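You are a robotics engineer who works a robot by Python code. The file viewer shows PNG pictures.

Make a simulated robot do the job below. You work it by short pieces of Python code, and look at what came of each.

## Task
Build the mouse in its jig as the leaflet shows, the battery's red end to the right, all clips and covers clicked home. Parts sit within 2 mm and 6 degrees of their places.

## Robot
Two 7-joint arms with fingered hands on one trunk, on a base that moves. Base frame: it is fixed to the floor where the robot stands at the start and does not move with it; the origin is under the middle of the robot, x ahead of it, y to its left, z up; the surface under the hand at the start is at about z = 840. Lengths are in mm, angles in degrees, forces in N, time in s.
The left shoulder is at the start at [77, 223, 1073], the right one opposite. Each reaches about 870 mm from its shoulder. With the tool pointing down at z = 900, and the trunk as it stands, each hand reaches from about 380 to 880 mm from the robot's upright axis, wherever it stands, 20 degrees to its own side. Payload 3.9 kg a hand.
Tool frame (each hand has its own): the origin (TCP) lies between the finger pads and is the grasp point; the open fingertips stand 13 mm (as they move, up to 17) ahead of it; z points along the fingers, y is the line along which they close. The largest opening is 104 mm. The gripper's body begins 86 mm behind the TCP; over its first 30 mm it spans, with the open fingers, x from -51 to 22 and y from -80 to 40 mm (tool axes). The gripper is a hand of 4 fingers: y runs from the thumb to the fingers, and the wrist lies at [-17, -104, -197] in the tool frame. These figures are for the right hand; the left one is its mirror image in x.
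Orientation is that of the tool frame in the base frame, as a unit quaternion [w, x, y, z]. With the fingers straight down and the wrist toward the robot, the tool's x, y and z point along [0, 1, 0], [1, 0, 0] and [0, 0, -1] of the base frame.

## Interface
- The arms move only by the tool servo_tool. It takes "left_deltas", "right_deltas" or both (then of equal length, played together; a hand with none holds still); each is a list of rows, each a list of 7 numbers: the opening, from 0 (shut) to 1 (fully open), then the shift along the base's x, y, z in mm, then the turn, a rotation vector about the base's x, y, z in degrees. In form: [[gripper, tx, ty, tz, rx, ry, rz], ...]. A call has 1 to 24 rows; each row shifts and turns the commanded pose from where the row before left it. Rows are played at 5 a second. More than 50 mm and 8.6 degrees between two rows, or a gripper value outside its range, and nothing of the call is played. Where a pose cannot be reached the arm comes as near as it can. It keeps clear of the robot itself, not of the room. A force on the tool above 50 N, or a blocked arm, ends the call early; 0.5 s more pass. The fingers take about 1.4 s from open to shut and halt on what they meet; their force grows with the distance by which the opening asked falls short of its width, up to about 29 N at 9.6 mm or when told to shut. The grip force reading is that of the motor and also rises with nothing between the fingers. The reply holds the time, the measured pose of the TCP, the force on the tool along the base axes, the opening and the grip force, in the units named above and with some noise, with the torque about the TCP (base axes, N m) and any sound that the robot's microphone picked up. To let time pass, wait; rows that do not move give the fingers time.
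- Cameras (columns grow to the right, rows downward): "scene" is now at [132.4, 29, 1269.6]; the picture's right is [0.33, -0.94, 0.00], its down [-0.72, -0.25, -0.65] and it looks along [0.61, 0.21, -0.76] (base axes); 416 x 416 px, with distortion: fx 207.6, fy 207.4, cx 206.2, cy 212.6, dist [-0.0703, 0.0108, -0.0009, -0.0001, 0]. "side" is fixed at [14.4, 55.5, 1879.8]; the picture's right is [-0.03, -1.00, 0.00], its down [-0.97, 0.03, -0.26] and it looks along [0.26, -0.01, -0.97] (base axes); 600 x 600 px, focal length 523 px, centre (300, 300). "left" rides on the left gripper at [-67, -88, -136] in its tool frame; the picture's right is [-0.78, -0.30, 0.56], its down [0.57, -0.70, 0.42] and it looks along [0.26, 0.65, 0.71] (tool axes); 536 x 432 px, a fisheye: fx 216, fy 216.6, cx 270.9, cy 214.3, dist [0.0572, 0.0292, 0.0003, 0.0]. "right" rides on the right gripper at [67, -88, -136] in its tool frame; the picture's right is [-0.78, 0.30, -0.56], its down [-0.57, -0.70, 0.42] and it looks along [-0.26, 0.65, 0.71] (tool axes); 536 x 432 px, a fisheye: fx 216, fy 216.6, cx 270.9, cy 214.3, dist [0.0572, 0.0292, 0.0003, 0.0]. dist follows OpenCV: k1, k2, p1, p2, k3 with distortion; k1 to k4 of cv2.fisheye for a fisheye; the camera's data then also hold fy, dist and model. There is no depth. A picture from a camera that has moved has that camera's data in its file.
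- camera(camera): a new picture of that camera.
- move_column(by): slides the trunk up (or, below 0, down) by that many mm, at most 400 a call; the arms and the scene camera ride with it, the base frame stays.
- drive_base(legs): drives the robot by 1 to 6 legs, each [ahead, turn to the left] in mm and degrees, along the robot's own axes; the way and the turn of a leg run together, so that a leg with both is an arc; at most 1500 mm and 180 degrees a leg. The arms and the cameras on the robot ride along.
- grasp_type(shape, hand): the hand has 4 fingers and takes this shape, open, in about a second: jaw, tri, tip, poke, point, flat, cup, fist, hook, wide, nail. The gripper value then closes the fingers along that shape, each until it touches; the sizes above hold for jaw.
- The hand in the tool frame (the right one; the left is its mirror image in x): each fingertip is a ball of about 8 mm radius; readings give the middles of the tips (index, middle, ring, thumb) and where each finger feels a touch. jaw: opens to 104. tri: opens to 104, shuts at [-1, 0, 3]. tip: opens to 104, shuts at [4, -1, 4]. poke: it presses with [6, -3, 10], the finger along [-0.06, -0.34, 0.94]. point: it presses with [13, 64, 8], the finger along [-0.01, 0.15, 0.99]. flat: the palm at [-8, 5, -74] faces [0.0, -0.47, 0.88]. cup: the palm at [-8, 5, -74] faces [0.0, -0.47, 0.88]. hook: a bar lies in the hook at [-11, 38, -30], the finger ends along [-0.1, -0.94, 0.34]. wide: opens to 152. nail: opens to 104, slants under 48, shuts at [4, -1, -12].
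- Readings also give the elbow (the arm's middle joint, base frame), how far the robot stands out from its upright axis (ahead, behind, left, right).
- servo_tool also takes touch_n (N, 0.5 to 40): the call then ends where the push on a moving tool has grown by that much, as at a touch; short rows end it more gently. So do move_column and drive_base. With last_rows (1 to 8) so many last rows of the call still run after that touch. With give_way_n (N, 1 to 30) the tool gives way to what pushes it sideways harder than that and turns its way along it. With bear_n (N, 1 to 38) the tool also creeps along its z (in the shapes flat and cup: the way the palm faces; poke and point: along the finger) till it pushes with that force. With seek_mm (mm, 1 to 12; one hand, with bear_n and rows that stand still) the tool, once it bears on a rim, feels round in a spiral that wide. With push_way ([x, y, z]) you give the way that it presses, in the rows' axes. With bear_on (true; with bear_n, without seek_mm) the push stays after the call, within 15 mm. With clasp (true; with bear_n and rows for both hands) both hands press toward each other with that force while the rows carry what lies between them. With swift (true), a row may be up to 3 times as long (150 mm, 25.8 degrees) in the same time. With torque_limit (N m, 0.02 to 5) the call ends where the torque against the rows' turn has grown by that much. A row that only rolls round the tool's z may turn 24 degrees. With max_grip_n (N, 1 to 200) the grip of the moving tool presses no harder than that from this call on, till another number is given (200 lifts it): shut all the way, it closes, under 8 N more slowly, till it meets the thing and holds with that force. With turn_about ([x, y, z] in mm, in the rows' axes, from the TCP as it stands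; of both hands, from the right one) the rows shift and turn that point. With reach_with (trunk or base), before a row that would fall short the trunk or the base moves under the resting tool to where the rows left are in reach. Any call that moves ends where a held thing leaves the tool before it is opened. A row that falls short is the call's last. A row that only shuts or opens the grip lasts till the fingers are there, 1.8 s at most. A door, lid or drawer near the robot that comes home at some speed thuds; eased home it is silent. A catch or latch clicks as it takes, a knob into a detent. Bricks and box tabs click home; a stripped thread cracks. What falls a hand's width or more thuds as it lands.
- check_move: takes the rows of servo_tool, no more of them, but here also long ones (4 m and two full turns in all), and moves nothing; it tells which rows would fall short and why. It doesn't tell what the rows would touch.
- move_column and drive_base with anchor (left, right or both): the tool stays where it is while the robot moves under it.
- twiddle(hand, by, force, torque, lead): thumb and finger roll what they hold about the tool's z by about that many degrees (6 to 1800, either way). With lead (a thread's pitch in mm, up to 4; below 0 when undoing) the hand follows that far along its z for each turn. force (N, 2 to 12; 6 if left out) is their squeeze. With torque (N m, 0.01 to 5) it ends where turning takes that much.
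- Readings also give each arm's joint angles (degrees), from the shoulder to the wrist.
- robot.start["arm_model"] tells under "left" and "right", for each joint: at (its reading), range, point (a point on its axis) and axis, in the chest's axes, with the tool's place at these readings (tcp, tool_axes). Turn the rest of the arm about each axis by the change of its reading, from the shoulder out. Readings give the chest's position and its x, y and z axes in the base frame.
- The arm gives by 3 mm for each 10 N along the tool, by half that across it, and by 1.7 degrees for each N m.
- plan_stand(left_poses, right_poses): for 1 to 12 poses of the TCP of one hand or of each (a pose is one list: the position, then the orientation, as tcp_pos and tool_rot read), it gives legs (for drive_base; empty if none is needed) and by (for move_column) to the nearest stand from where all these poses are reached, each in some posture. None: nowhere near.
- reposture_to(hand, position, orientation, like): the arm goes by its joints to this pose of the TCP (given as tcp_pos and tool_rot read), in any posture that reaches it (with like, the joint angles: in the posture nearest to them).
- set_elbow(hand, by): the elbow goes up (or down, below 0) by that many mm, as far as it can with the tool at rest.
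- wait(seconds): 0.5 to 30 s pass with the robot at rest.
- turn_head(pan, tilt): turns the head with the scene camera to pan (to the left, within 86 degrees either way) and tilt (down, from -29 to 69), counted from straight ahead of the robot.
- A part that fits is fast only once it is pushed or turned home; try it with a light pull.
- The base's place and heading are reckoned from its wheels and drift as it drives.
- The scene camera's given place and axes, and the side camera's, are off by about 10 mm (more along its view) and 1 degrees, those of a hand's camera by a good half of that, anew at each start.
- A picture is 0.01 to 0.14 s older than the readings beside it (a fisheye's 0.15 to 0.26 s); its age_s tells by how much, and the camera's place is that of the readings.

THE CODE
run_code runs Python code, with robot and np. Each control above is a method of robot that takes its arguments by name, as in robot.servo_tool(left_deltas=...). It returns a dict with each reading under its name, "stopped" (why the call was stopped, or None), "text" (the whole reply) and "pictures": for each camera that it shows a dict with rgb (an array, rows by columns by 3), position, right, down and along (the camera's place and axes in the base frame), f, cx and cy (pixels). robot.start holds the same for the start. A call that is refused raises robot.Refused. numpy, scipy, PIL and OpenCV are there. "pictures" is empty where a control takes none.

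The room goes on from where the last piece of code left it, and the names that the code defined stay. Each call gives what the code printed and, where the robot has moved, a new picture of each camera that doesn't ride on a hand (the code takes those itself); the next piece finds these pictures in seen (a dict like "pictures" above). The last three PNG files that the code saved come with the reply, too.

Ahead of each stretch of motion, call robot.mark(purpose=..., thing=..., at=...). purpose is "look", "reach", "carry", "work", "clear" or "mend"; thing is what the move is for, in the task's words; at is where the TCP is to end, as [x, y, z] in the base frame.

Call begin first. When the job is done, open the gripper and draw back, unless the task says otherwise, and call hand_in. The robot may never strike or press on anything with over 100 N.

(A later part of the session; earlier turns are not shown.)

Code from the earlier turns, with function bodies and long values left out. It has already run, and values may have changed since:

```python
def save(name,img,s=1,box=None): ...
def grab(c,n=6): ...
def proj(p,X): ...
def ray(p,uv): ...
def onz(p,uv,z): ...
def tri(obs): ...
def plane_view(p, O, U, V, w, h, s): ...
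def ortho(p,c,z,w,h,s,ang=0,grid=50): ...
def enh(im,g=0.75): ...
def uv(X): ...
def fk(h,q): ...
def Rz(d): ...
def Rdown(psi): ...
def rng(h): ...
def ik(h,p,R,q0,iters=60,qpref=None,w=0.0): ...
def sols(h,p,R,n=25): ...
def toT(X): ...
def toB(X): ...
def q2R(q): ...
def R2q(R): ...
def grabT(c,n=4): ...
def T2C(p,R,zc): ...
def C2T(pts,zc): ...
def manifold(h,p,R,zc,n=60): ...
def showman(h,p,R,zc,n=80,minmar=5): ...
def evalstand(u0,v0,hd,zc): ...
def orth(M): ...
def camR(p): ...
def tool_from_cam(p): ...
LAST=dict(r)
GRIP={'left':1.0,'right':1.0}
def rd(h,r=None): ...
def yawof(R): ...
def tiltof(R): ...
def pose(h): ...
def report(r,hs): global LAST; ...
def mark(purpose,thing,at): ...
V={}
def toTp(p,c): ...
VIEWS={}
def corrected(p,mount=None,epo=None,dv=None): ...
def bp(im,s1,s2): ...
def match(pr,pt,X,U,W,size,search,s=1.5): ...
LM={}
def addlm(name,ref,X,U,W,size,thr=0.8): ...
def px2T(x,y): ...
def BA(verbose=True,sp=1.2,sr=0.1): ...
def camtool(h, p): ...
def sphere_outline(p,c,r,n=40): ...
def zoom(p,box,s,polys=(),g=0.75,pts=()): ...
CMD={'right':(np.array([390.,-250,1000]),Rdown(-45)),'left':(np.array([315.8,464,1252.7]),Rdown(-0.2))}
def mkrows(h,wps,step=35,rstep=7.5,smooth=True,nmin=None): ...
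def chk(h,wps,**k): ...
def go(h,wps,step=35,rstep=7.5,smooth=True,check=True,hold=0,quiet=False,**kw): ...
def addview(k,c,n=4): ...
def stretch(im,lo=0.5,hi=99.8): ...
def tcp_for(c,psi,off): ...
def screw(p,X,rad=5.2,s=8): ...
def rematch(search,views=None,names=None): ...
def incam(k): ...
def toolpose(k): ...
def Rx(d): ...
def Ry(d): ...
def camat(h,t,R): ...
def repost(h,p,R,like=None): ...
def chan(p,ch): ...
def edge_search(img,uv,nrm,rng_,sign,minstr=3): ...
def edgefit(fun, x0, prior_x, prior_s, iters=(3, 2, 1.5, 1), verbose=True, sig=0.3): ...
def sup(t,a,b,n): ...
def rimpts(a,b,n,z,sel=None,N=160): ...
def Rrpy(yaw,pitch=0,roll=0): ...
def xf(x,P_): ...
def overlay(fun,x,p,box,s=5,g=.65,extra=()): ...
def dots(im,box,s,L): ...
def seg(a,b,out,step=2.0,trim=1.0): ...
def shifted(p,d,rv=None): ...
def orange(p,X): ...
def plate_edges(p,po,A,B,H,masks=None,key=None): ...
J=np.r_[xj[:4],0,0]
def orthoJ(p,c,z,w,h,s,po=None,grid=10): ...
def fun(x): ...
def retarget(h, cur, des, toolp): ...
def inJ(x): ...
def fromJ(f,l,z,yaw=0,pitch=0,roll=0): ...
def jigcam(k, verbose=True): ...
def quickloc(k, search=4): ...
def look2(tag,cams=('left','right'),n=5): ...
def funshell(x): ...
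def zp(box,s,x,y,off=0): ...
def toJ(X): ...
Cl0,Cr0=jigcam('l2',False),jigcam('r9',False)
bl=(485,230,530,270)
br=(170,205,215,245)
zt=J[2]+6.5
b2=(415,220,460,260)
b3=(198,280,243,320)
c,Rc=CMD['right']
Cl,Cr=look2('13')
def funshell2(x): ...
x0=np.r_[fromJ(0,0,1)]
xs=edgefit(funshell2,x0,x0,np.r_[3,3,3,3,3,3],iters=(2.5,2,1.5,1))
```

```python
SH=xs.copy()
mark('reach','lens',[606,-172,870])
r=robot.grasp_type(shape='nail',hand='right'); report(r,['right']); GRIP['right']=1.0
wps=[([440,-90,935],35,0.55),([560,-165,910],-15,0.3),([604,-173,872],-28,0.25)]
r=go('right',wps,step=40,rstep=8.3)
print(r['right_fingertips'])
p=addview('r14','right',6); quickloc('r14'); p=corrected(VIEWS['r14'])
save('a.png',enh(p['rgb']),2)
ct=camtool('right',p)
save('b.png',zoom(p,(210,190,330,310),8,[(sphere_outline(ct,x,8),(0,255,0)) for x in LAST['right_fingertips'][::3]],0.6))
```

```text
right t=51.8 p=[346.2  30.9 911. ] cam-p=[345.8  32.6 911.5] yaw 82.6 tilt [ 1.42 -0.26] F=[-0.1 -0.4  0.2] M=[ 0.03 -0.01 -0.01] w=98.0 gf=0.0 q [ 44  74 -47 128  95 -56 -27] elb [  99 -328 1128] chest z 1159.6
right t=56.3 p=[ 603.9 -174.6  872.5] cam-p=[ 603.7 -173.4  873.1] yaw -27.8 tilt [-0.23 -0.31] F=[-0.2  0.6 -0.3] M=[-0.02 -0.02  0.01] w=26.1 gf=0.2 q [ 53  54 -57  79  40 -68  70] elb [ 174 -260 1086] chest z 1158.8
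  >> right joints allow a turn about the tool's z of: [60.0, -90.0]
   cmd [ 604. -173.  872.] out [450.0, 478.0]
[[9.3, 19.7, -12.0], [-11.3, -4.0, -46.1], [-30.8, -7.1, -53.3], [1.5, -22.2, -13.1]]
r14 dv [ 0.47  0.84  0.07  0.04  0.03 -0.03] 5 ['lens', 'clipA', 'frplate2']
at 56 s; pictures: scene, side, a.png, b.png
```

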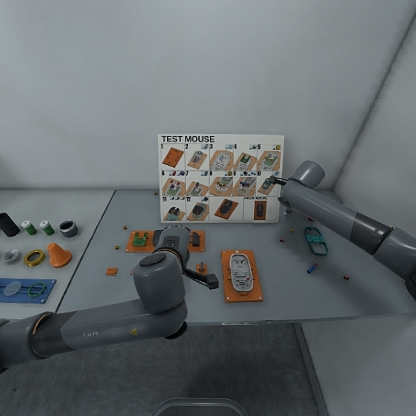

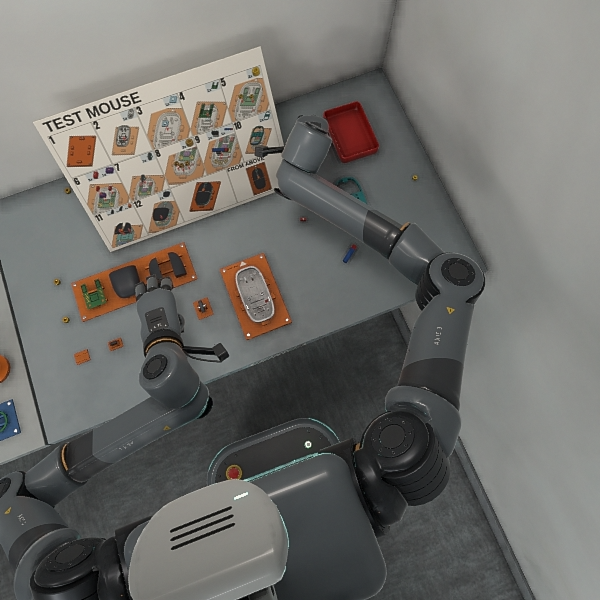

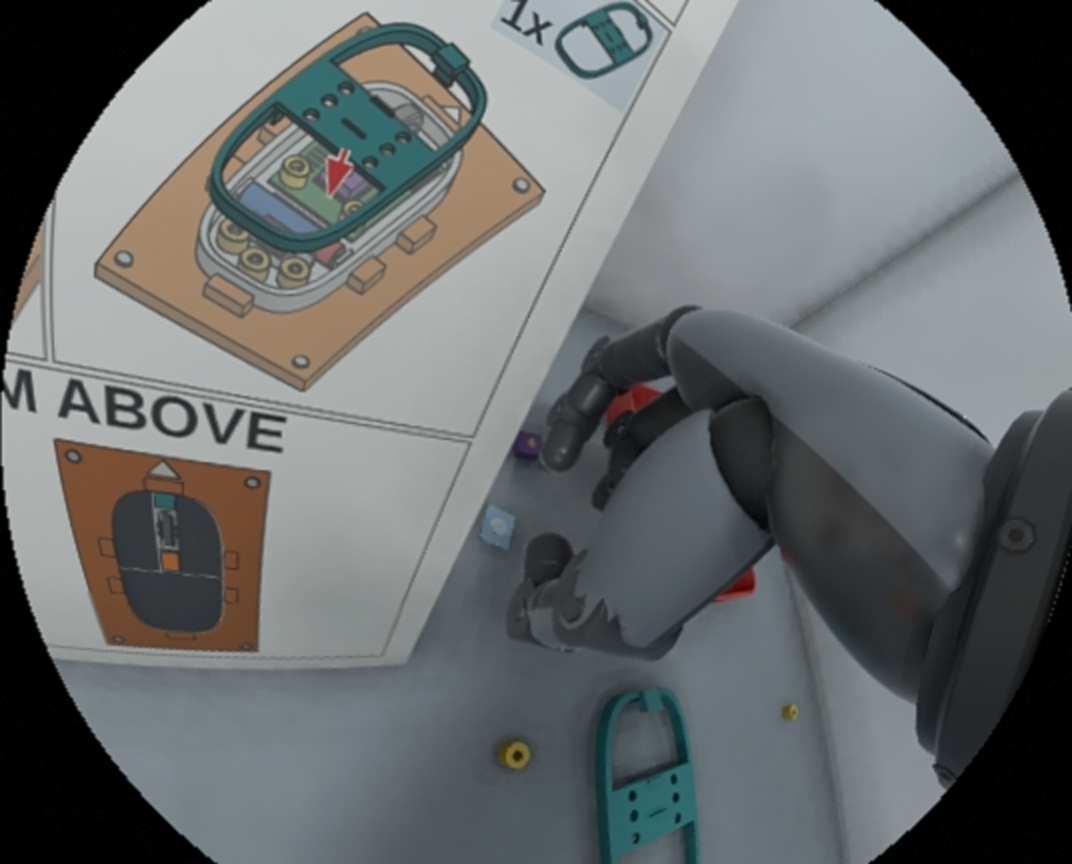

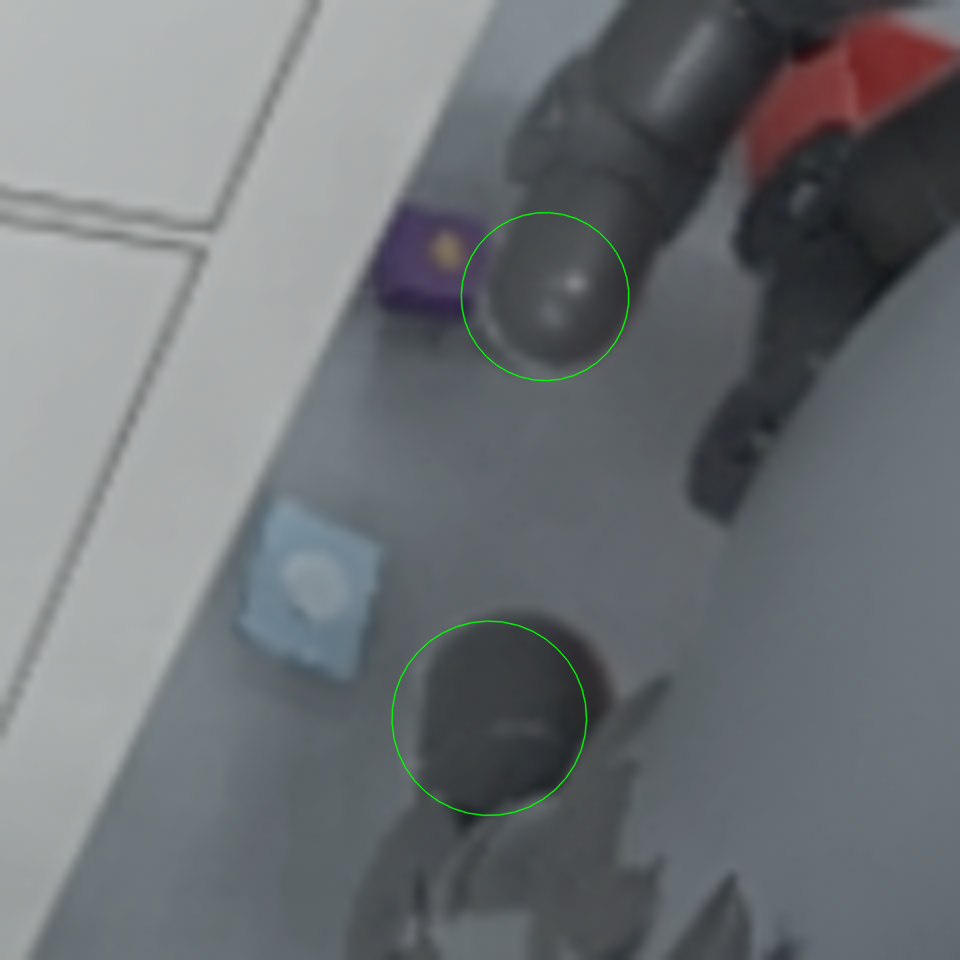

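```python
addview('l14','left',6); quickloc('l14')
for k in ['l10','l11','l12','r10','r11','r12','r9']:
    for l in LM.values(): l['obs'].pop(k,None)
    V[k]=VIEWS.pop(k)
BA()
for k in ['r14']:
    t,R=toolpose(k); print(t,yawof(R),tiltof(R))
p=corrected(VIEWS['r14'])
save('a.png',np.hstack([stretch(ortho(corrected(VIEWS[k]),(620,-172),844,60,100,8,grid=10)) for k in ['r14','r1','0side']]))
q=corrected(VIEWS['l14']); print(proj(q,[609,-169,850]))
save('b.png',zoom(q,(370,70,470,150),10,g=.6))
```

```text
l14 dv [ 1.28  1.24 -0.18 -0.02 -0.01 -0.04] 59 ['lens', 'sNL', 'tNR']
0scene 71 rms 0.06 [ 0.   -0.35  0.31 -0.01 -0.02 -0.01]
0side 76 rms 0.09 [-0.14  0.18  0.2  -0.   -0.    0.  ]
0left 57 rms 0.09 [-0.68 -0.19  0.03 -0.01  0.07  0.  ]
0right 54 rms 0.08 [ 0.89  0.35 -0.09 -0.03 -0.04 -0.01]
1scene 57 rms 0.06 [ 0.15  0.01 -0.18  0.    0.    0.01]
2scene 46 rms 0.08 [-0.12  0.17 -0.16 -0.    0.01  0.  ]
1left 64 rms 0.06 [-0.38  0.17 -0.55  0.03  0.04  0.02]
2left 64 rms 0.08 [-0.28 -0.87  0.18 -0.    0.02  0.03]
1right 66 rms 0.12 [ 0.26 -0.22  0.35  0.02 -0.04 -0.03]
2right 54 rms 0.08 [-0.12 -0.28  0.05 -0.08 -0.01  0.01]
r1 9 rms 0.12 [-0.28 -1.23  0.28 -0.03  0.01 -0.01]
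r2 2 rms 0.16 [0.42 1.24 0.11 0.04 0.   0.04]
r3 2 rms 0.13 [-0.23 -0.49 -0.43 -0.    0.01  0.05]
r4 3 rms 0.11 [-0.1   0.66  1.45  0.01  0.02 -0.02]
r5 2 rms 0.16 [ 0.55 -0.23 -0.22 -0.02 -0.04 -0.04]
r6 2 rms 0.07 [ 0.06 -0.59 -1.   -0.   -0.01  0.01]
r7 3 rms 0.07 [-1.    0.16 -0.06  0.    0.02  0.02]
r8 11 rms 0.12 [-0.11  0.23 -0.51  0.    0.06 -0.01]
l1 17 rms 0.07 [ 0.73 -0.11  1.55  0.07 -0.01 -0.05]
l2 52 rms 0.06 [-1.42 -0.33 -0.62 -0.03 -0.07 -0.02]
l13 49 rms 0.04 [ 0.75  0.66 -0.12 -0.01 -0.   -0.02]
r13 11 rms 0.11 [ 0.26 -0.51 -0.54 -0.03  0.03 -0.03]
r14 5 rms 0.05 [ 0.3   0.96 -0.06  0.02  0.01  0.  ]
l14 59 rms 0.04 [ 0.56  0.7  -0.03 -0.01 -0.01 -0.01]
scene [ 7.94  1.76  0.76 -0.15  0.48 -0.87] sd [1.42 2.29 1.67 0.16 0.13 0.12]
side [ -5.21   6.03 -10.7    0.64  -0.06  -0.13] sd [2.44 2.88 2.69 0.17 0.15 0.17]
left [  4.15   2.13 -12.84   0.5    0.5    0.33] sd [1.49 1.38 1.3  0.11 0.09 0.1 ]
right [0.66 2.48 9.45 0.44 0.47 0.38] sd [1.22 1.03 1.43 0.09 0.08 0.1 ]
{0: array([ 1.83043558, -0.35563737,  0.220288  ]), 1: array([ 0.60010756, -1.13369671,  0.22000443]), 2: array([0., 0., 0.])}
jT [416.4  38.7 850.1] 9
lens [ 609.5 -168.6  845.1] 11
chip [ 654.1 -189.   845.5] 6
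clipA [ 517.2 -165.9  847.7] 6
swA [ 472.8 -116.3  845.8] 5
frplate [ 475.2 -233.1  851. ] 6
clipB [ 477.7 -384.9  844.1] 9
batt [ 370.5 -192.8  848.4] 7
swB [ 327.3 -272.7  841.4] 8
frplate2 [ 472.2 -232.5  850.7] 7
sFL [417.5  79.9 850.2] 3
sFR [419.2  -3.6 850.5] 3
sNL [269.6  77.  850.8] 10
sNR [271.5  -6.8 850.4] 7
tFR [505.3 146.8 846. ] 3
tNR [429.1 145.1 846.3] 6
[ 603.95489171 -172.39788539  872.95540357] -27.801961454037603 [-0.23 -0.28]
[419.07819137  82.54243592]
at 56 s; pictures: a.png, b.png
```

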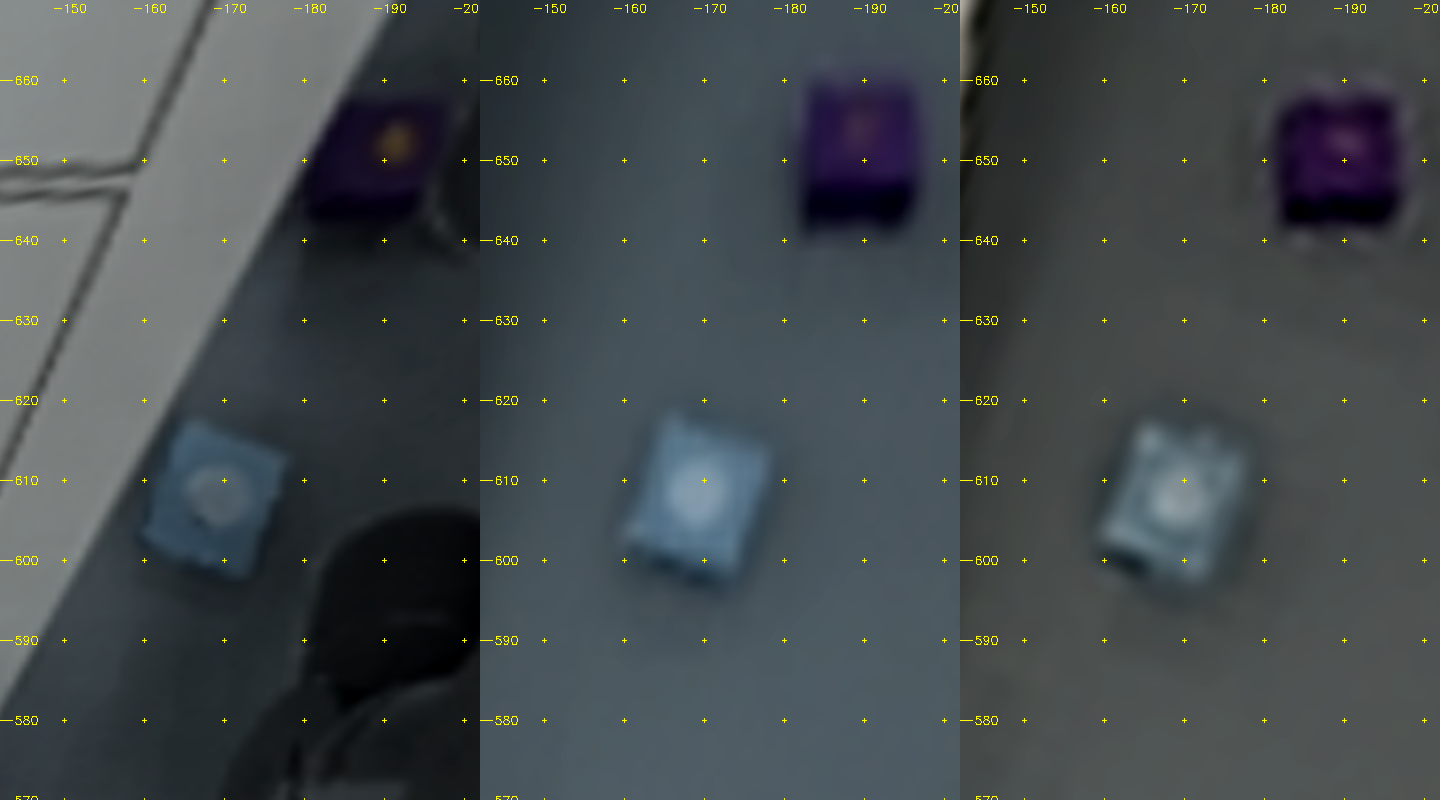

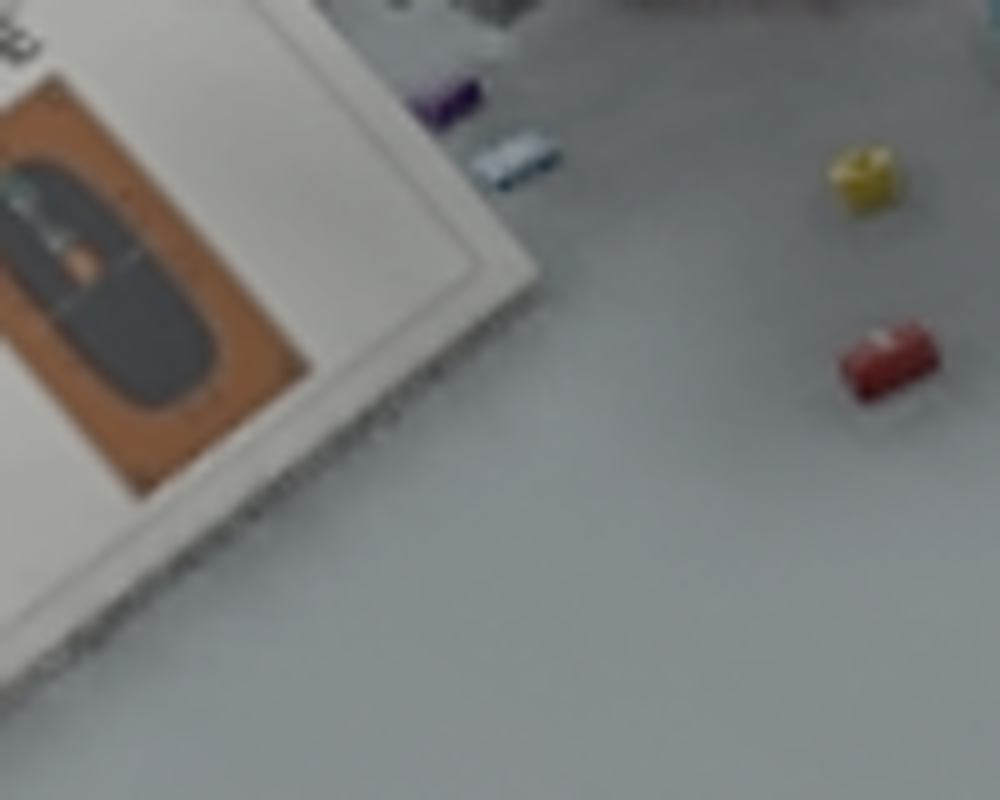

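```python
t,R=toolpose('r14'); c=CMD['right'][0]
d=tcp_for([607.5,-168.2,0],-27.5,[4.8,-1.1,0])-t; tgt=np.r_[c[:2]+d[:2],843]; print(tgt)
mark('reach','lens',tgt-[0,0,5])
r=go('right',[(tgt+[0,0,10],-27.5,0.25,12),(tgt,None,None,5)],smooth=False,touch_n=3)
p=addview('r15','right',6); quickloc('r15'); p=corrected(VIEWS['r15']); ct=camtool('right',p)
print(r['right_fingertips'],toolpose('r15')[0])
save('a.png',zoom(p,(230,200,320,300),10,[(sphere_outline(ct,x,8),(0,255,0)) for x in LAST['right_fingertips'][::3]],0.6))
save('b.png',stretch(ortho(p,(608,-169),845,60,60,12,grid=5)))
```

```text
[ 606.30442687 -173.56769008  843.        ]
right t=57.8 p=[ 605.9 -174.2  844. ] cam-p=[ 605.2 -172.9  843.7] yaw -28.0 tilt [-0.39 -0.3 ] F=[-0.2 -0.7  0.3] M=[ 0.01  0.03 -0.02] w=26.5 gf=0.0 q [ 52  51 -58  76  38 -65  70] elb [ 173 -251 1071] chest z 1158.8
  >> right joints allow a turn about the tool's z of: [60.0, -80.0]
   cmd [ 606.3 -173.6  843. ] out [450.0, 471.0]
r15 dv [0. 0. 0. 0. 0. 0.] 0 []
[[9.3, 19.7, -12.0], [-11.3, -4.0, -46.1], [-30.8, -7.1, -53.3], [1.5, -22.2, -13.1]] [ 605.22531061 -172.92756377  843.71960688]
at 58 s; pictures: scene, side, a.png, b.png
```

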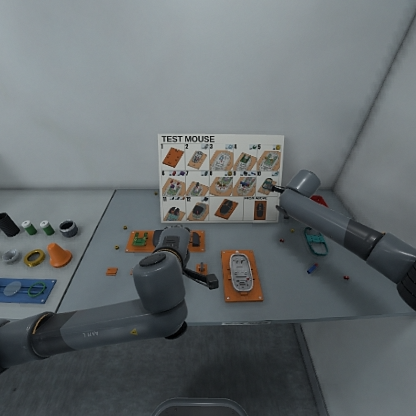

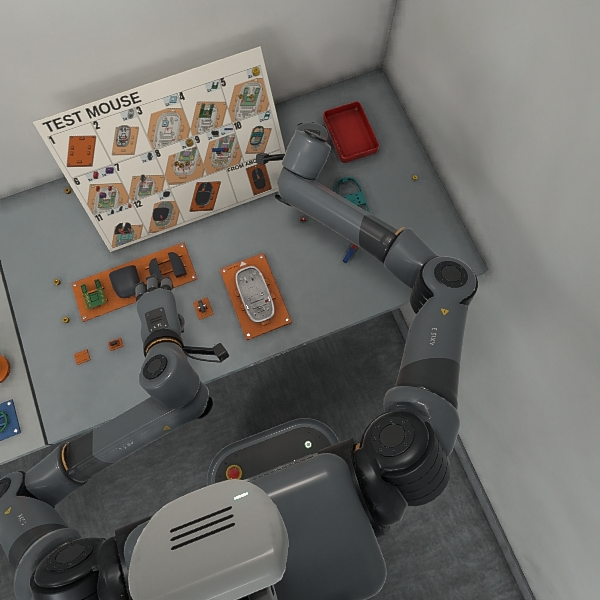

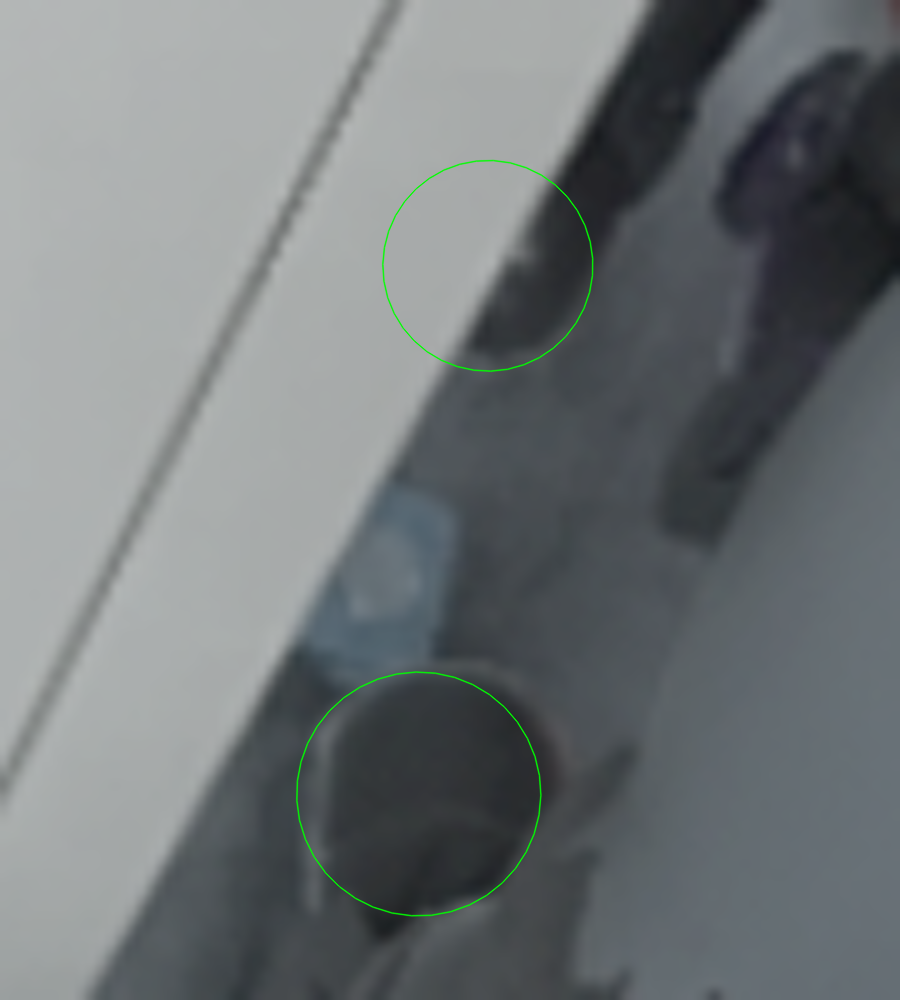

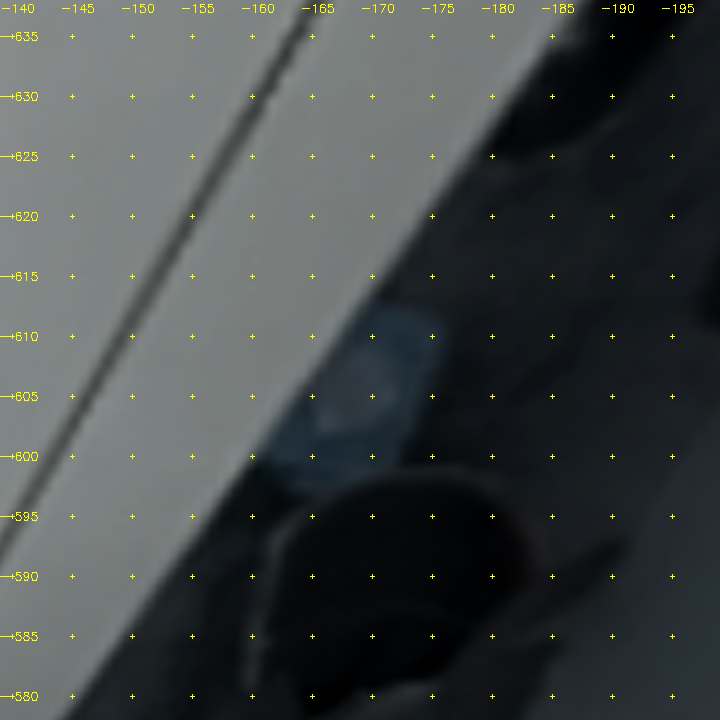

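```python
c=CMD['right'][0]
r=go('right',[(c-[0,0,10],None,None,2)],smooth=False,touch_n=2)
print(r['right_fingertips'])
zt=rd('right')[0][2]
r=robot.servo_tool(right_deltas=[[0,0,0,0,0,0,0]]*2,max_grip_n=5,bear_n=3); GRIP['right']=0; report(r,['right']); CMD['right']=(rd('right')[0],CMD['right'][1])
print(r['right_fingertips'])
p=addview('r16','right',4)
c=CMD['right'][0]
mark('carry','lens',c+[0,0,32])
r=go('right',[(c+[0,0,32],None,None,8)],smooth=False)
print(r['right_fingertips'])
p2=addview('r17','right',6)
save('a.png',np.hstack([zoom(p,(235,210,315,300),10,g=.55),zoom(p2,(235,210,315,300),10,g=.55)]))
```

```text
right t=59.4 p=[ 607.  -174.6  839.1] cam-p=[ 605.8 -172.9  838.7] yaw -27.3 tilt [-0.21 -0.31] F=[-0.5  0.1  1.3] M=[-0.03 -0.03 -0.04] w=26.6 gf=0.1 q [ 51  51 -58  76  37 -64  70] elb [ 175 -253 1069] chest z 1158.7
  >> right_touch: [[9.2, 36.5, -7.6], -, -, -]
  >> right joints allow a turn about the tool's z of: [60.0, -80.0]
  >> stopped in row 5 (right hand): the force on the tool changed by as much as was asked; the commanded pose now lies on the row's line, as far along as the tool got
  STOPPED: stopped in row 5 (right hand): the force on the tool changed by as much as was asked; the commanded pose now lies on the row's line, as far along as the tool got
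   cmd [ 607.  -174.6  839.1] out [450.0, 470.0]
[[9.3, 19.7, -12.0], [-11.3, -4.0, -46.1], [-30.8, -7.1, -53.3], [1.5, -22.2, -13.1]]
right t=61.5 p=[ 605.9 -174.5  839. ] cam-p=[ 603.6 -172.   839.4] yaw -27.4 tilt [-0.19 -0.2 ] F=[-0.1  0.9  2.7] M=[0.02 0.   0.03] w=0.0 gf=4.6 q [ 51  51 -58  76  37 -64  70] elb [ 171 -250 1067] chest z 1159.4
  >> right_touch: [[6.7, 0.9, -7.5], -, -, [5.1, -3.0, -7.2]]
  >> right joints allow a turn about the tool's z of: [60.0, -80.0]
  >> stopped in row 1 (right hand): the held thing left the tool; the commanded pose is now the measured one
  STOPPED: stopped in row 1 (right hand): the held thing left the tool; the commanded pose is now the measured one
[[7.4, 3.9, -11.6], [-11.3, -4.0, -46.1], [-30.8, -7.1, -53.3], [-0.8, -9.0, -13.1]]
right t=63.3 p=[ 605.1 -175.1  869. ] cam-p=[ 604.  -173.   870.3] yaw -27.3 tilt [-0.25 -0.29] F=[0.3 0.1 1. ] M=[ 0.01 -0.01  0.  ] w=0.0 gf=5.5 q [ 52  53 -56  79  39 -67  68] elb [ 177 -257 1077] chest z 1158.5
  >> right joints allow a turn about the tool's z of: [60.0, -90.0]
   cmd [ 605.9 -174.5  871. ] out [450.0, 477.0]
[[7.6, 2.1, -12.1], [-10.4, -2.5, -56.2], [-29.9, -4.7, -63.0], [-0.6, -7.7, -13.3]]
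at 63 s; pictures: scene, side, a.png
```

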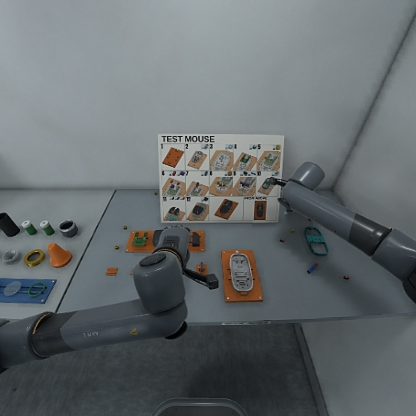

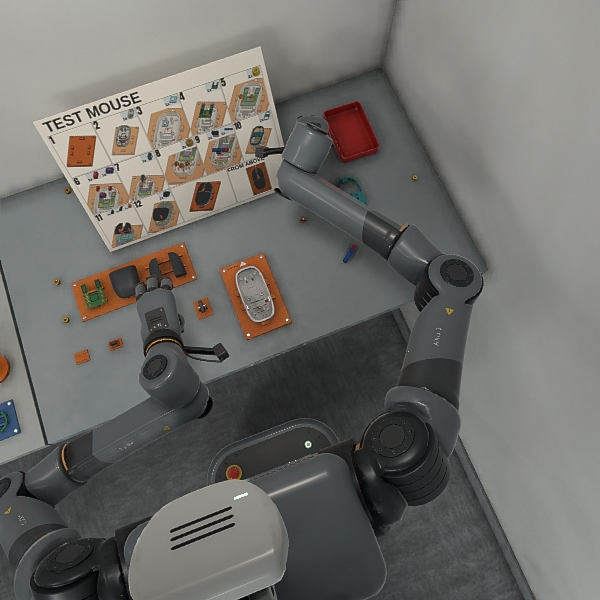

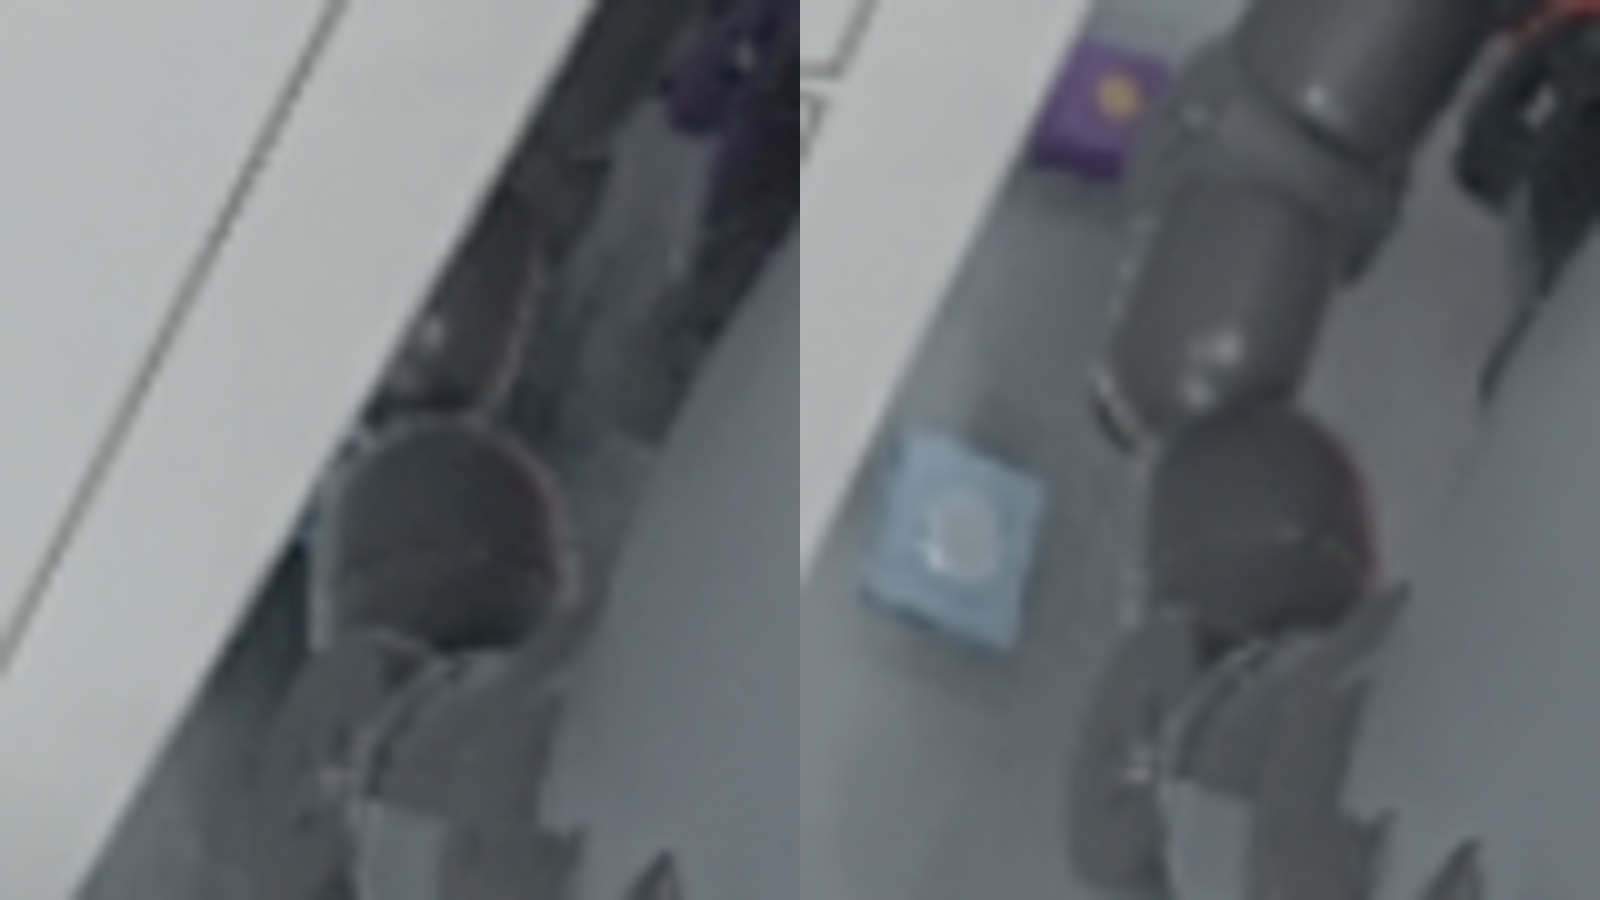

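```python
LM['lens']['gone']=[k for k in VIEWS if k not in ('r15','r16','r17')]
quickloc('r17'); p=corrected(VIEWS['r17']); print(toolpose('r17')[0])
save('a.png',np.hstack([stretch(ortho(corrected(VIEWS[k]),(628,-174),845,60,80,11,grid=5)) for k in ['r17','r14']]))
```

```text
r17 dv [ 1.08  0.28 -0.01 -0.   -0.02  0.03] 3 ['clipA']
[ 605.1832253  -172.72847709  870.31533667]
at 63 s; pictures: a.png
```

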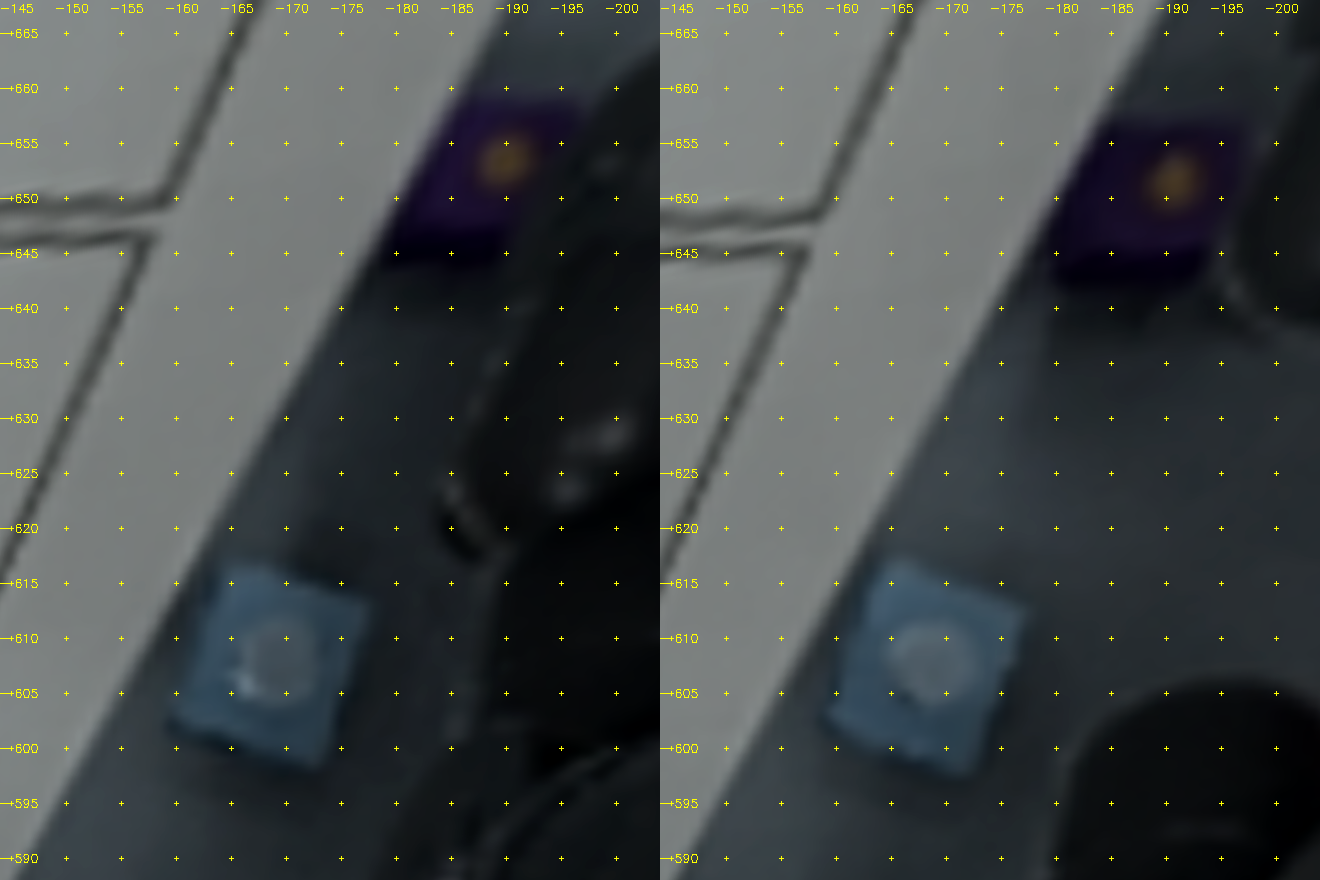

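```python
t,R=toolpose('r17'); c=CMD['right'][0]
d=tcp_for([607.5,-168.5,0],-13,[4.8,-0.6,0])-t; tgt=np.r_[c[:2]+d[:2],845]; print(tgt)
mark('mend','lens, missed at the first pinch',tgt-[0,0,8])
r=go('right',[(tgt+[0,0,12],-13,0.225,8),(tgt,None,None,6),(tgt-[0,0,14],None,None,2)],smooth=False,touch_n=2.5)
p=addview('r18','right',6); quickloc('r18'); p=corrected(VIEWS['r18']); ct=camtool('right',p)
print(r['right_fingertips'],toolpose('r18')[0])
save('a.png',zoom(p,(230,200,320,300),10,[(sphere_outline(ct,x,8),(0,255,0)) for x in LAST['right_fingertips'][::3]],0.5))
```

```text
[ 607.71064308 -175.04296619  845.        ]
right t=66.1 p=[ 607.9 -174.3  835.3] cam-p=[ 605.9 -173.2  835.9] yaw -13.0 tilt [ 0.03 -0.14] F=[-0.9  0.3  0.9] M=[-0.02 -0.05 -0.02] w=24.3 gf=0.0 q [ 49  54 -56  77  43 -55  54] elb [ 167 -261 1069] chest z 1158.4
  >> right_touch: [[9.2, 19.3, -4.6], -, -, -]
  >> right joints allow a turn about the tool's z of: [70.0, -70.0]
  >> stopped in row 10 (right hand): the force on the tool changed by as much as was asked; the commanded pose now lies on the row's line, as far along as the tool got
  STOPPED: stopped in row 10 (right hand): the force on the tool changed by as much as was asked; the commanded pose now lies on the row's line, as far along as the tool got
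   cmd [ 607.9 -174.3  835.3] out [450.0, 481.0]
r18 dv [ 0.78  0.94  0.12 -0.   -0.02  0.06] 2 ['clipA']
[[9.7, 19.7, -11.7], [-11.3, -4.8, -46.2], [-30.2, -7.1, -53.2], [0.5, -20.0, -14.0]] [ 606.79179684 -172.2360712   835.99656067]
at 66 s; pictures: scene, side, a.png
```

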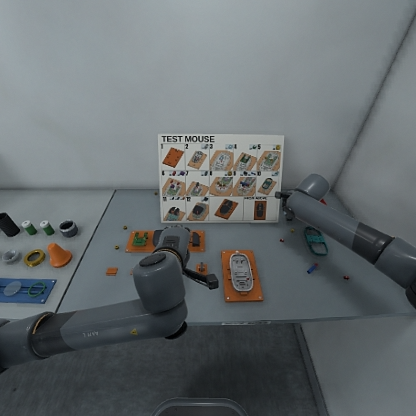

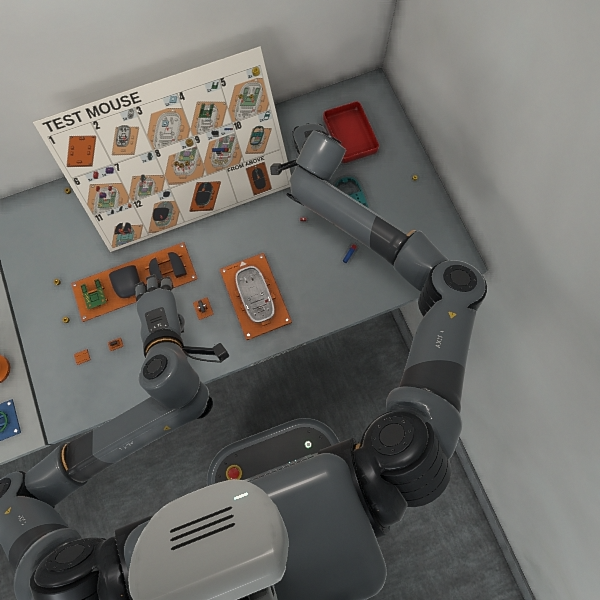

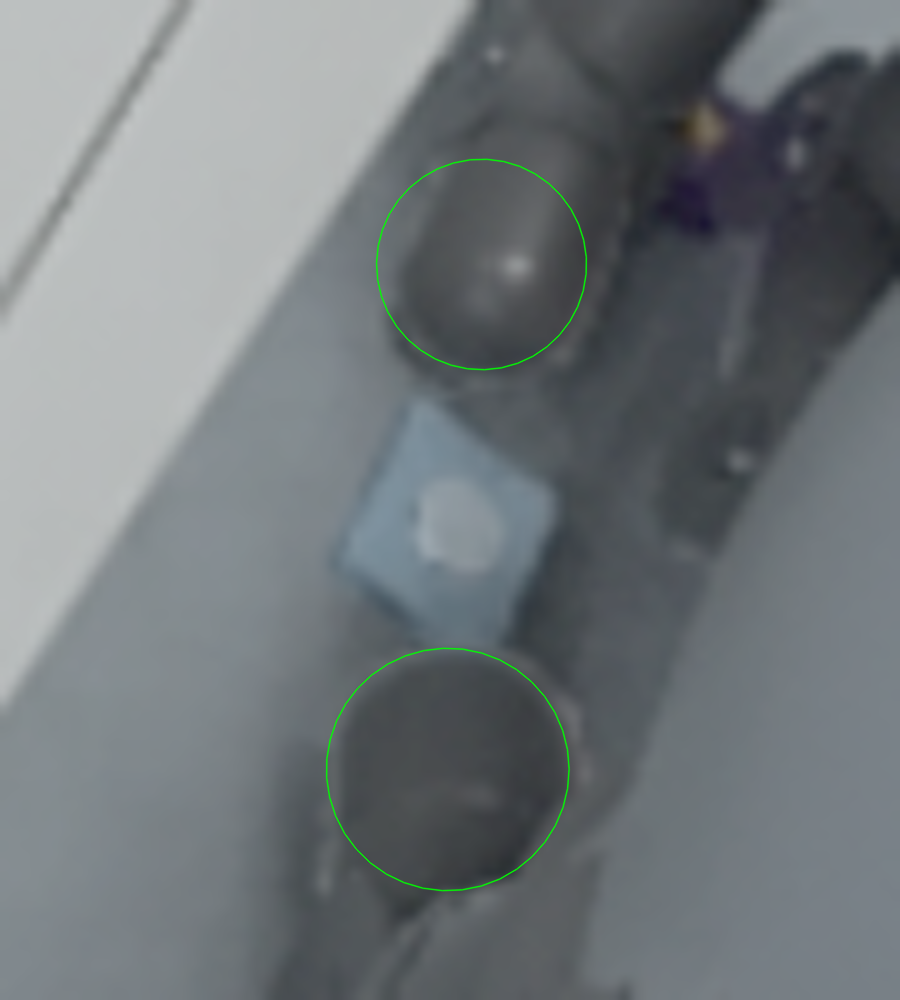

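```python
def shut(h,g=0,grip=5,bear=None,n=2):
    kw={} if bear is None else {'bear_n':bear}
    r=robot.servo_tool(**{h+'_deltas':[[g,0,0,0,0,0,0]]*n},max_grip_n=grip,**kw); GRIP[h]=g; report(r,[h])
    if bear is not None or r['stopped']: CMD[h]=(np.r_[CMD[h][0][:2],rd(h)[0][2]],CMD[h][1])
    print('   tips',r[h+'_fingertips'][::3]); return r
r=shut('right',0,5,3)
p=addview('r19','right',4)
if r['right_width']>8:
    c=CMD['right'][0]
    mark('carry','lens',c+[0,0,24])
    r=go('right',[(c+[0,0,24],None,None,8)],smooth=False)
    print(r['right_fingertips'])
p2=addview('r20','right',6)
save('a.png',np.hstack([zoom(p,(235,210,315,300),10,g=.55),zoom(p2,(235,210,315,300),10,g=.55)]))
```

```text
right t=67.8 p=[ 607.9 -174.2  835.1] cam-p=[ 605.9 -173.2  835.6] yaw -13.0 tilt [ 0.1  -0.13] F=[ 0.1 -0.7  4. ] M=[ 0.03  0.01 -0.01] w=11.5 gf=4.9 q [ 49  53 -56  76  43 -55  54] elb [ 169 -261 1069] chest z 1158.6
  >> left_mean force: [-0.21, 0.0, -0.11]
  >> right_mean force: [0.04, -0.35, 3.15]
  >> right_touch: [[5.5, 7.1, -6.0], -, -, [3.4, -11.1, -6.1]]
  >> right joints allow a turn about the tool's z of: [70.0, -70.0]
   tips [[8.0, 11.3, -12.4], [1.0, -15.1, -14.5]]
right t=68.8 p=[ 607.1 -173.9  859.9] cam-p=[ 606.8 -171.7  858.9] yaw -13.1 tilt [ 0.11 -0.11] F=[ 0.1 -0.3 -0.3] M=[ 0.04 -0.   -0.02] w=10.2 gf=5.2 q [ 50  55 -55  79  44 -58  53] elb [ 166 -266 1078] chest z 1158.5
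  >> right_touch: [[4.4, 5.4, -5.7], -, -, [2.6, -10.2, -5.7]]
  >> right joints allow a turn about the tool's z of: [80.0, -70.0]
   cmd [ 607.9 -174.3  859.1] out [450.0, 486.0]
[[8.0, 11.3, -12.4], [-11.3, -3.6, -56.5], [-29.3, -5.4, -62.4], [0.2, -15.6, -12.2]]
at 69 s; pictures: scene, side, a.png
```

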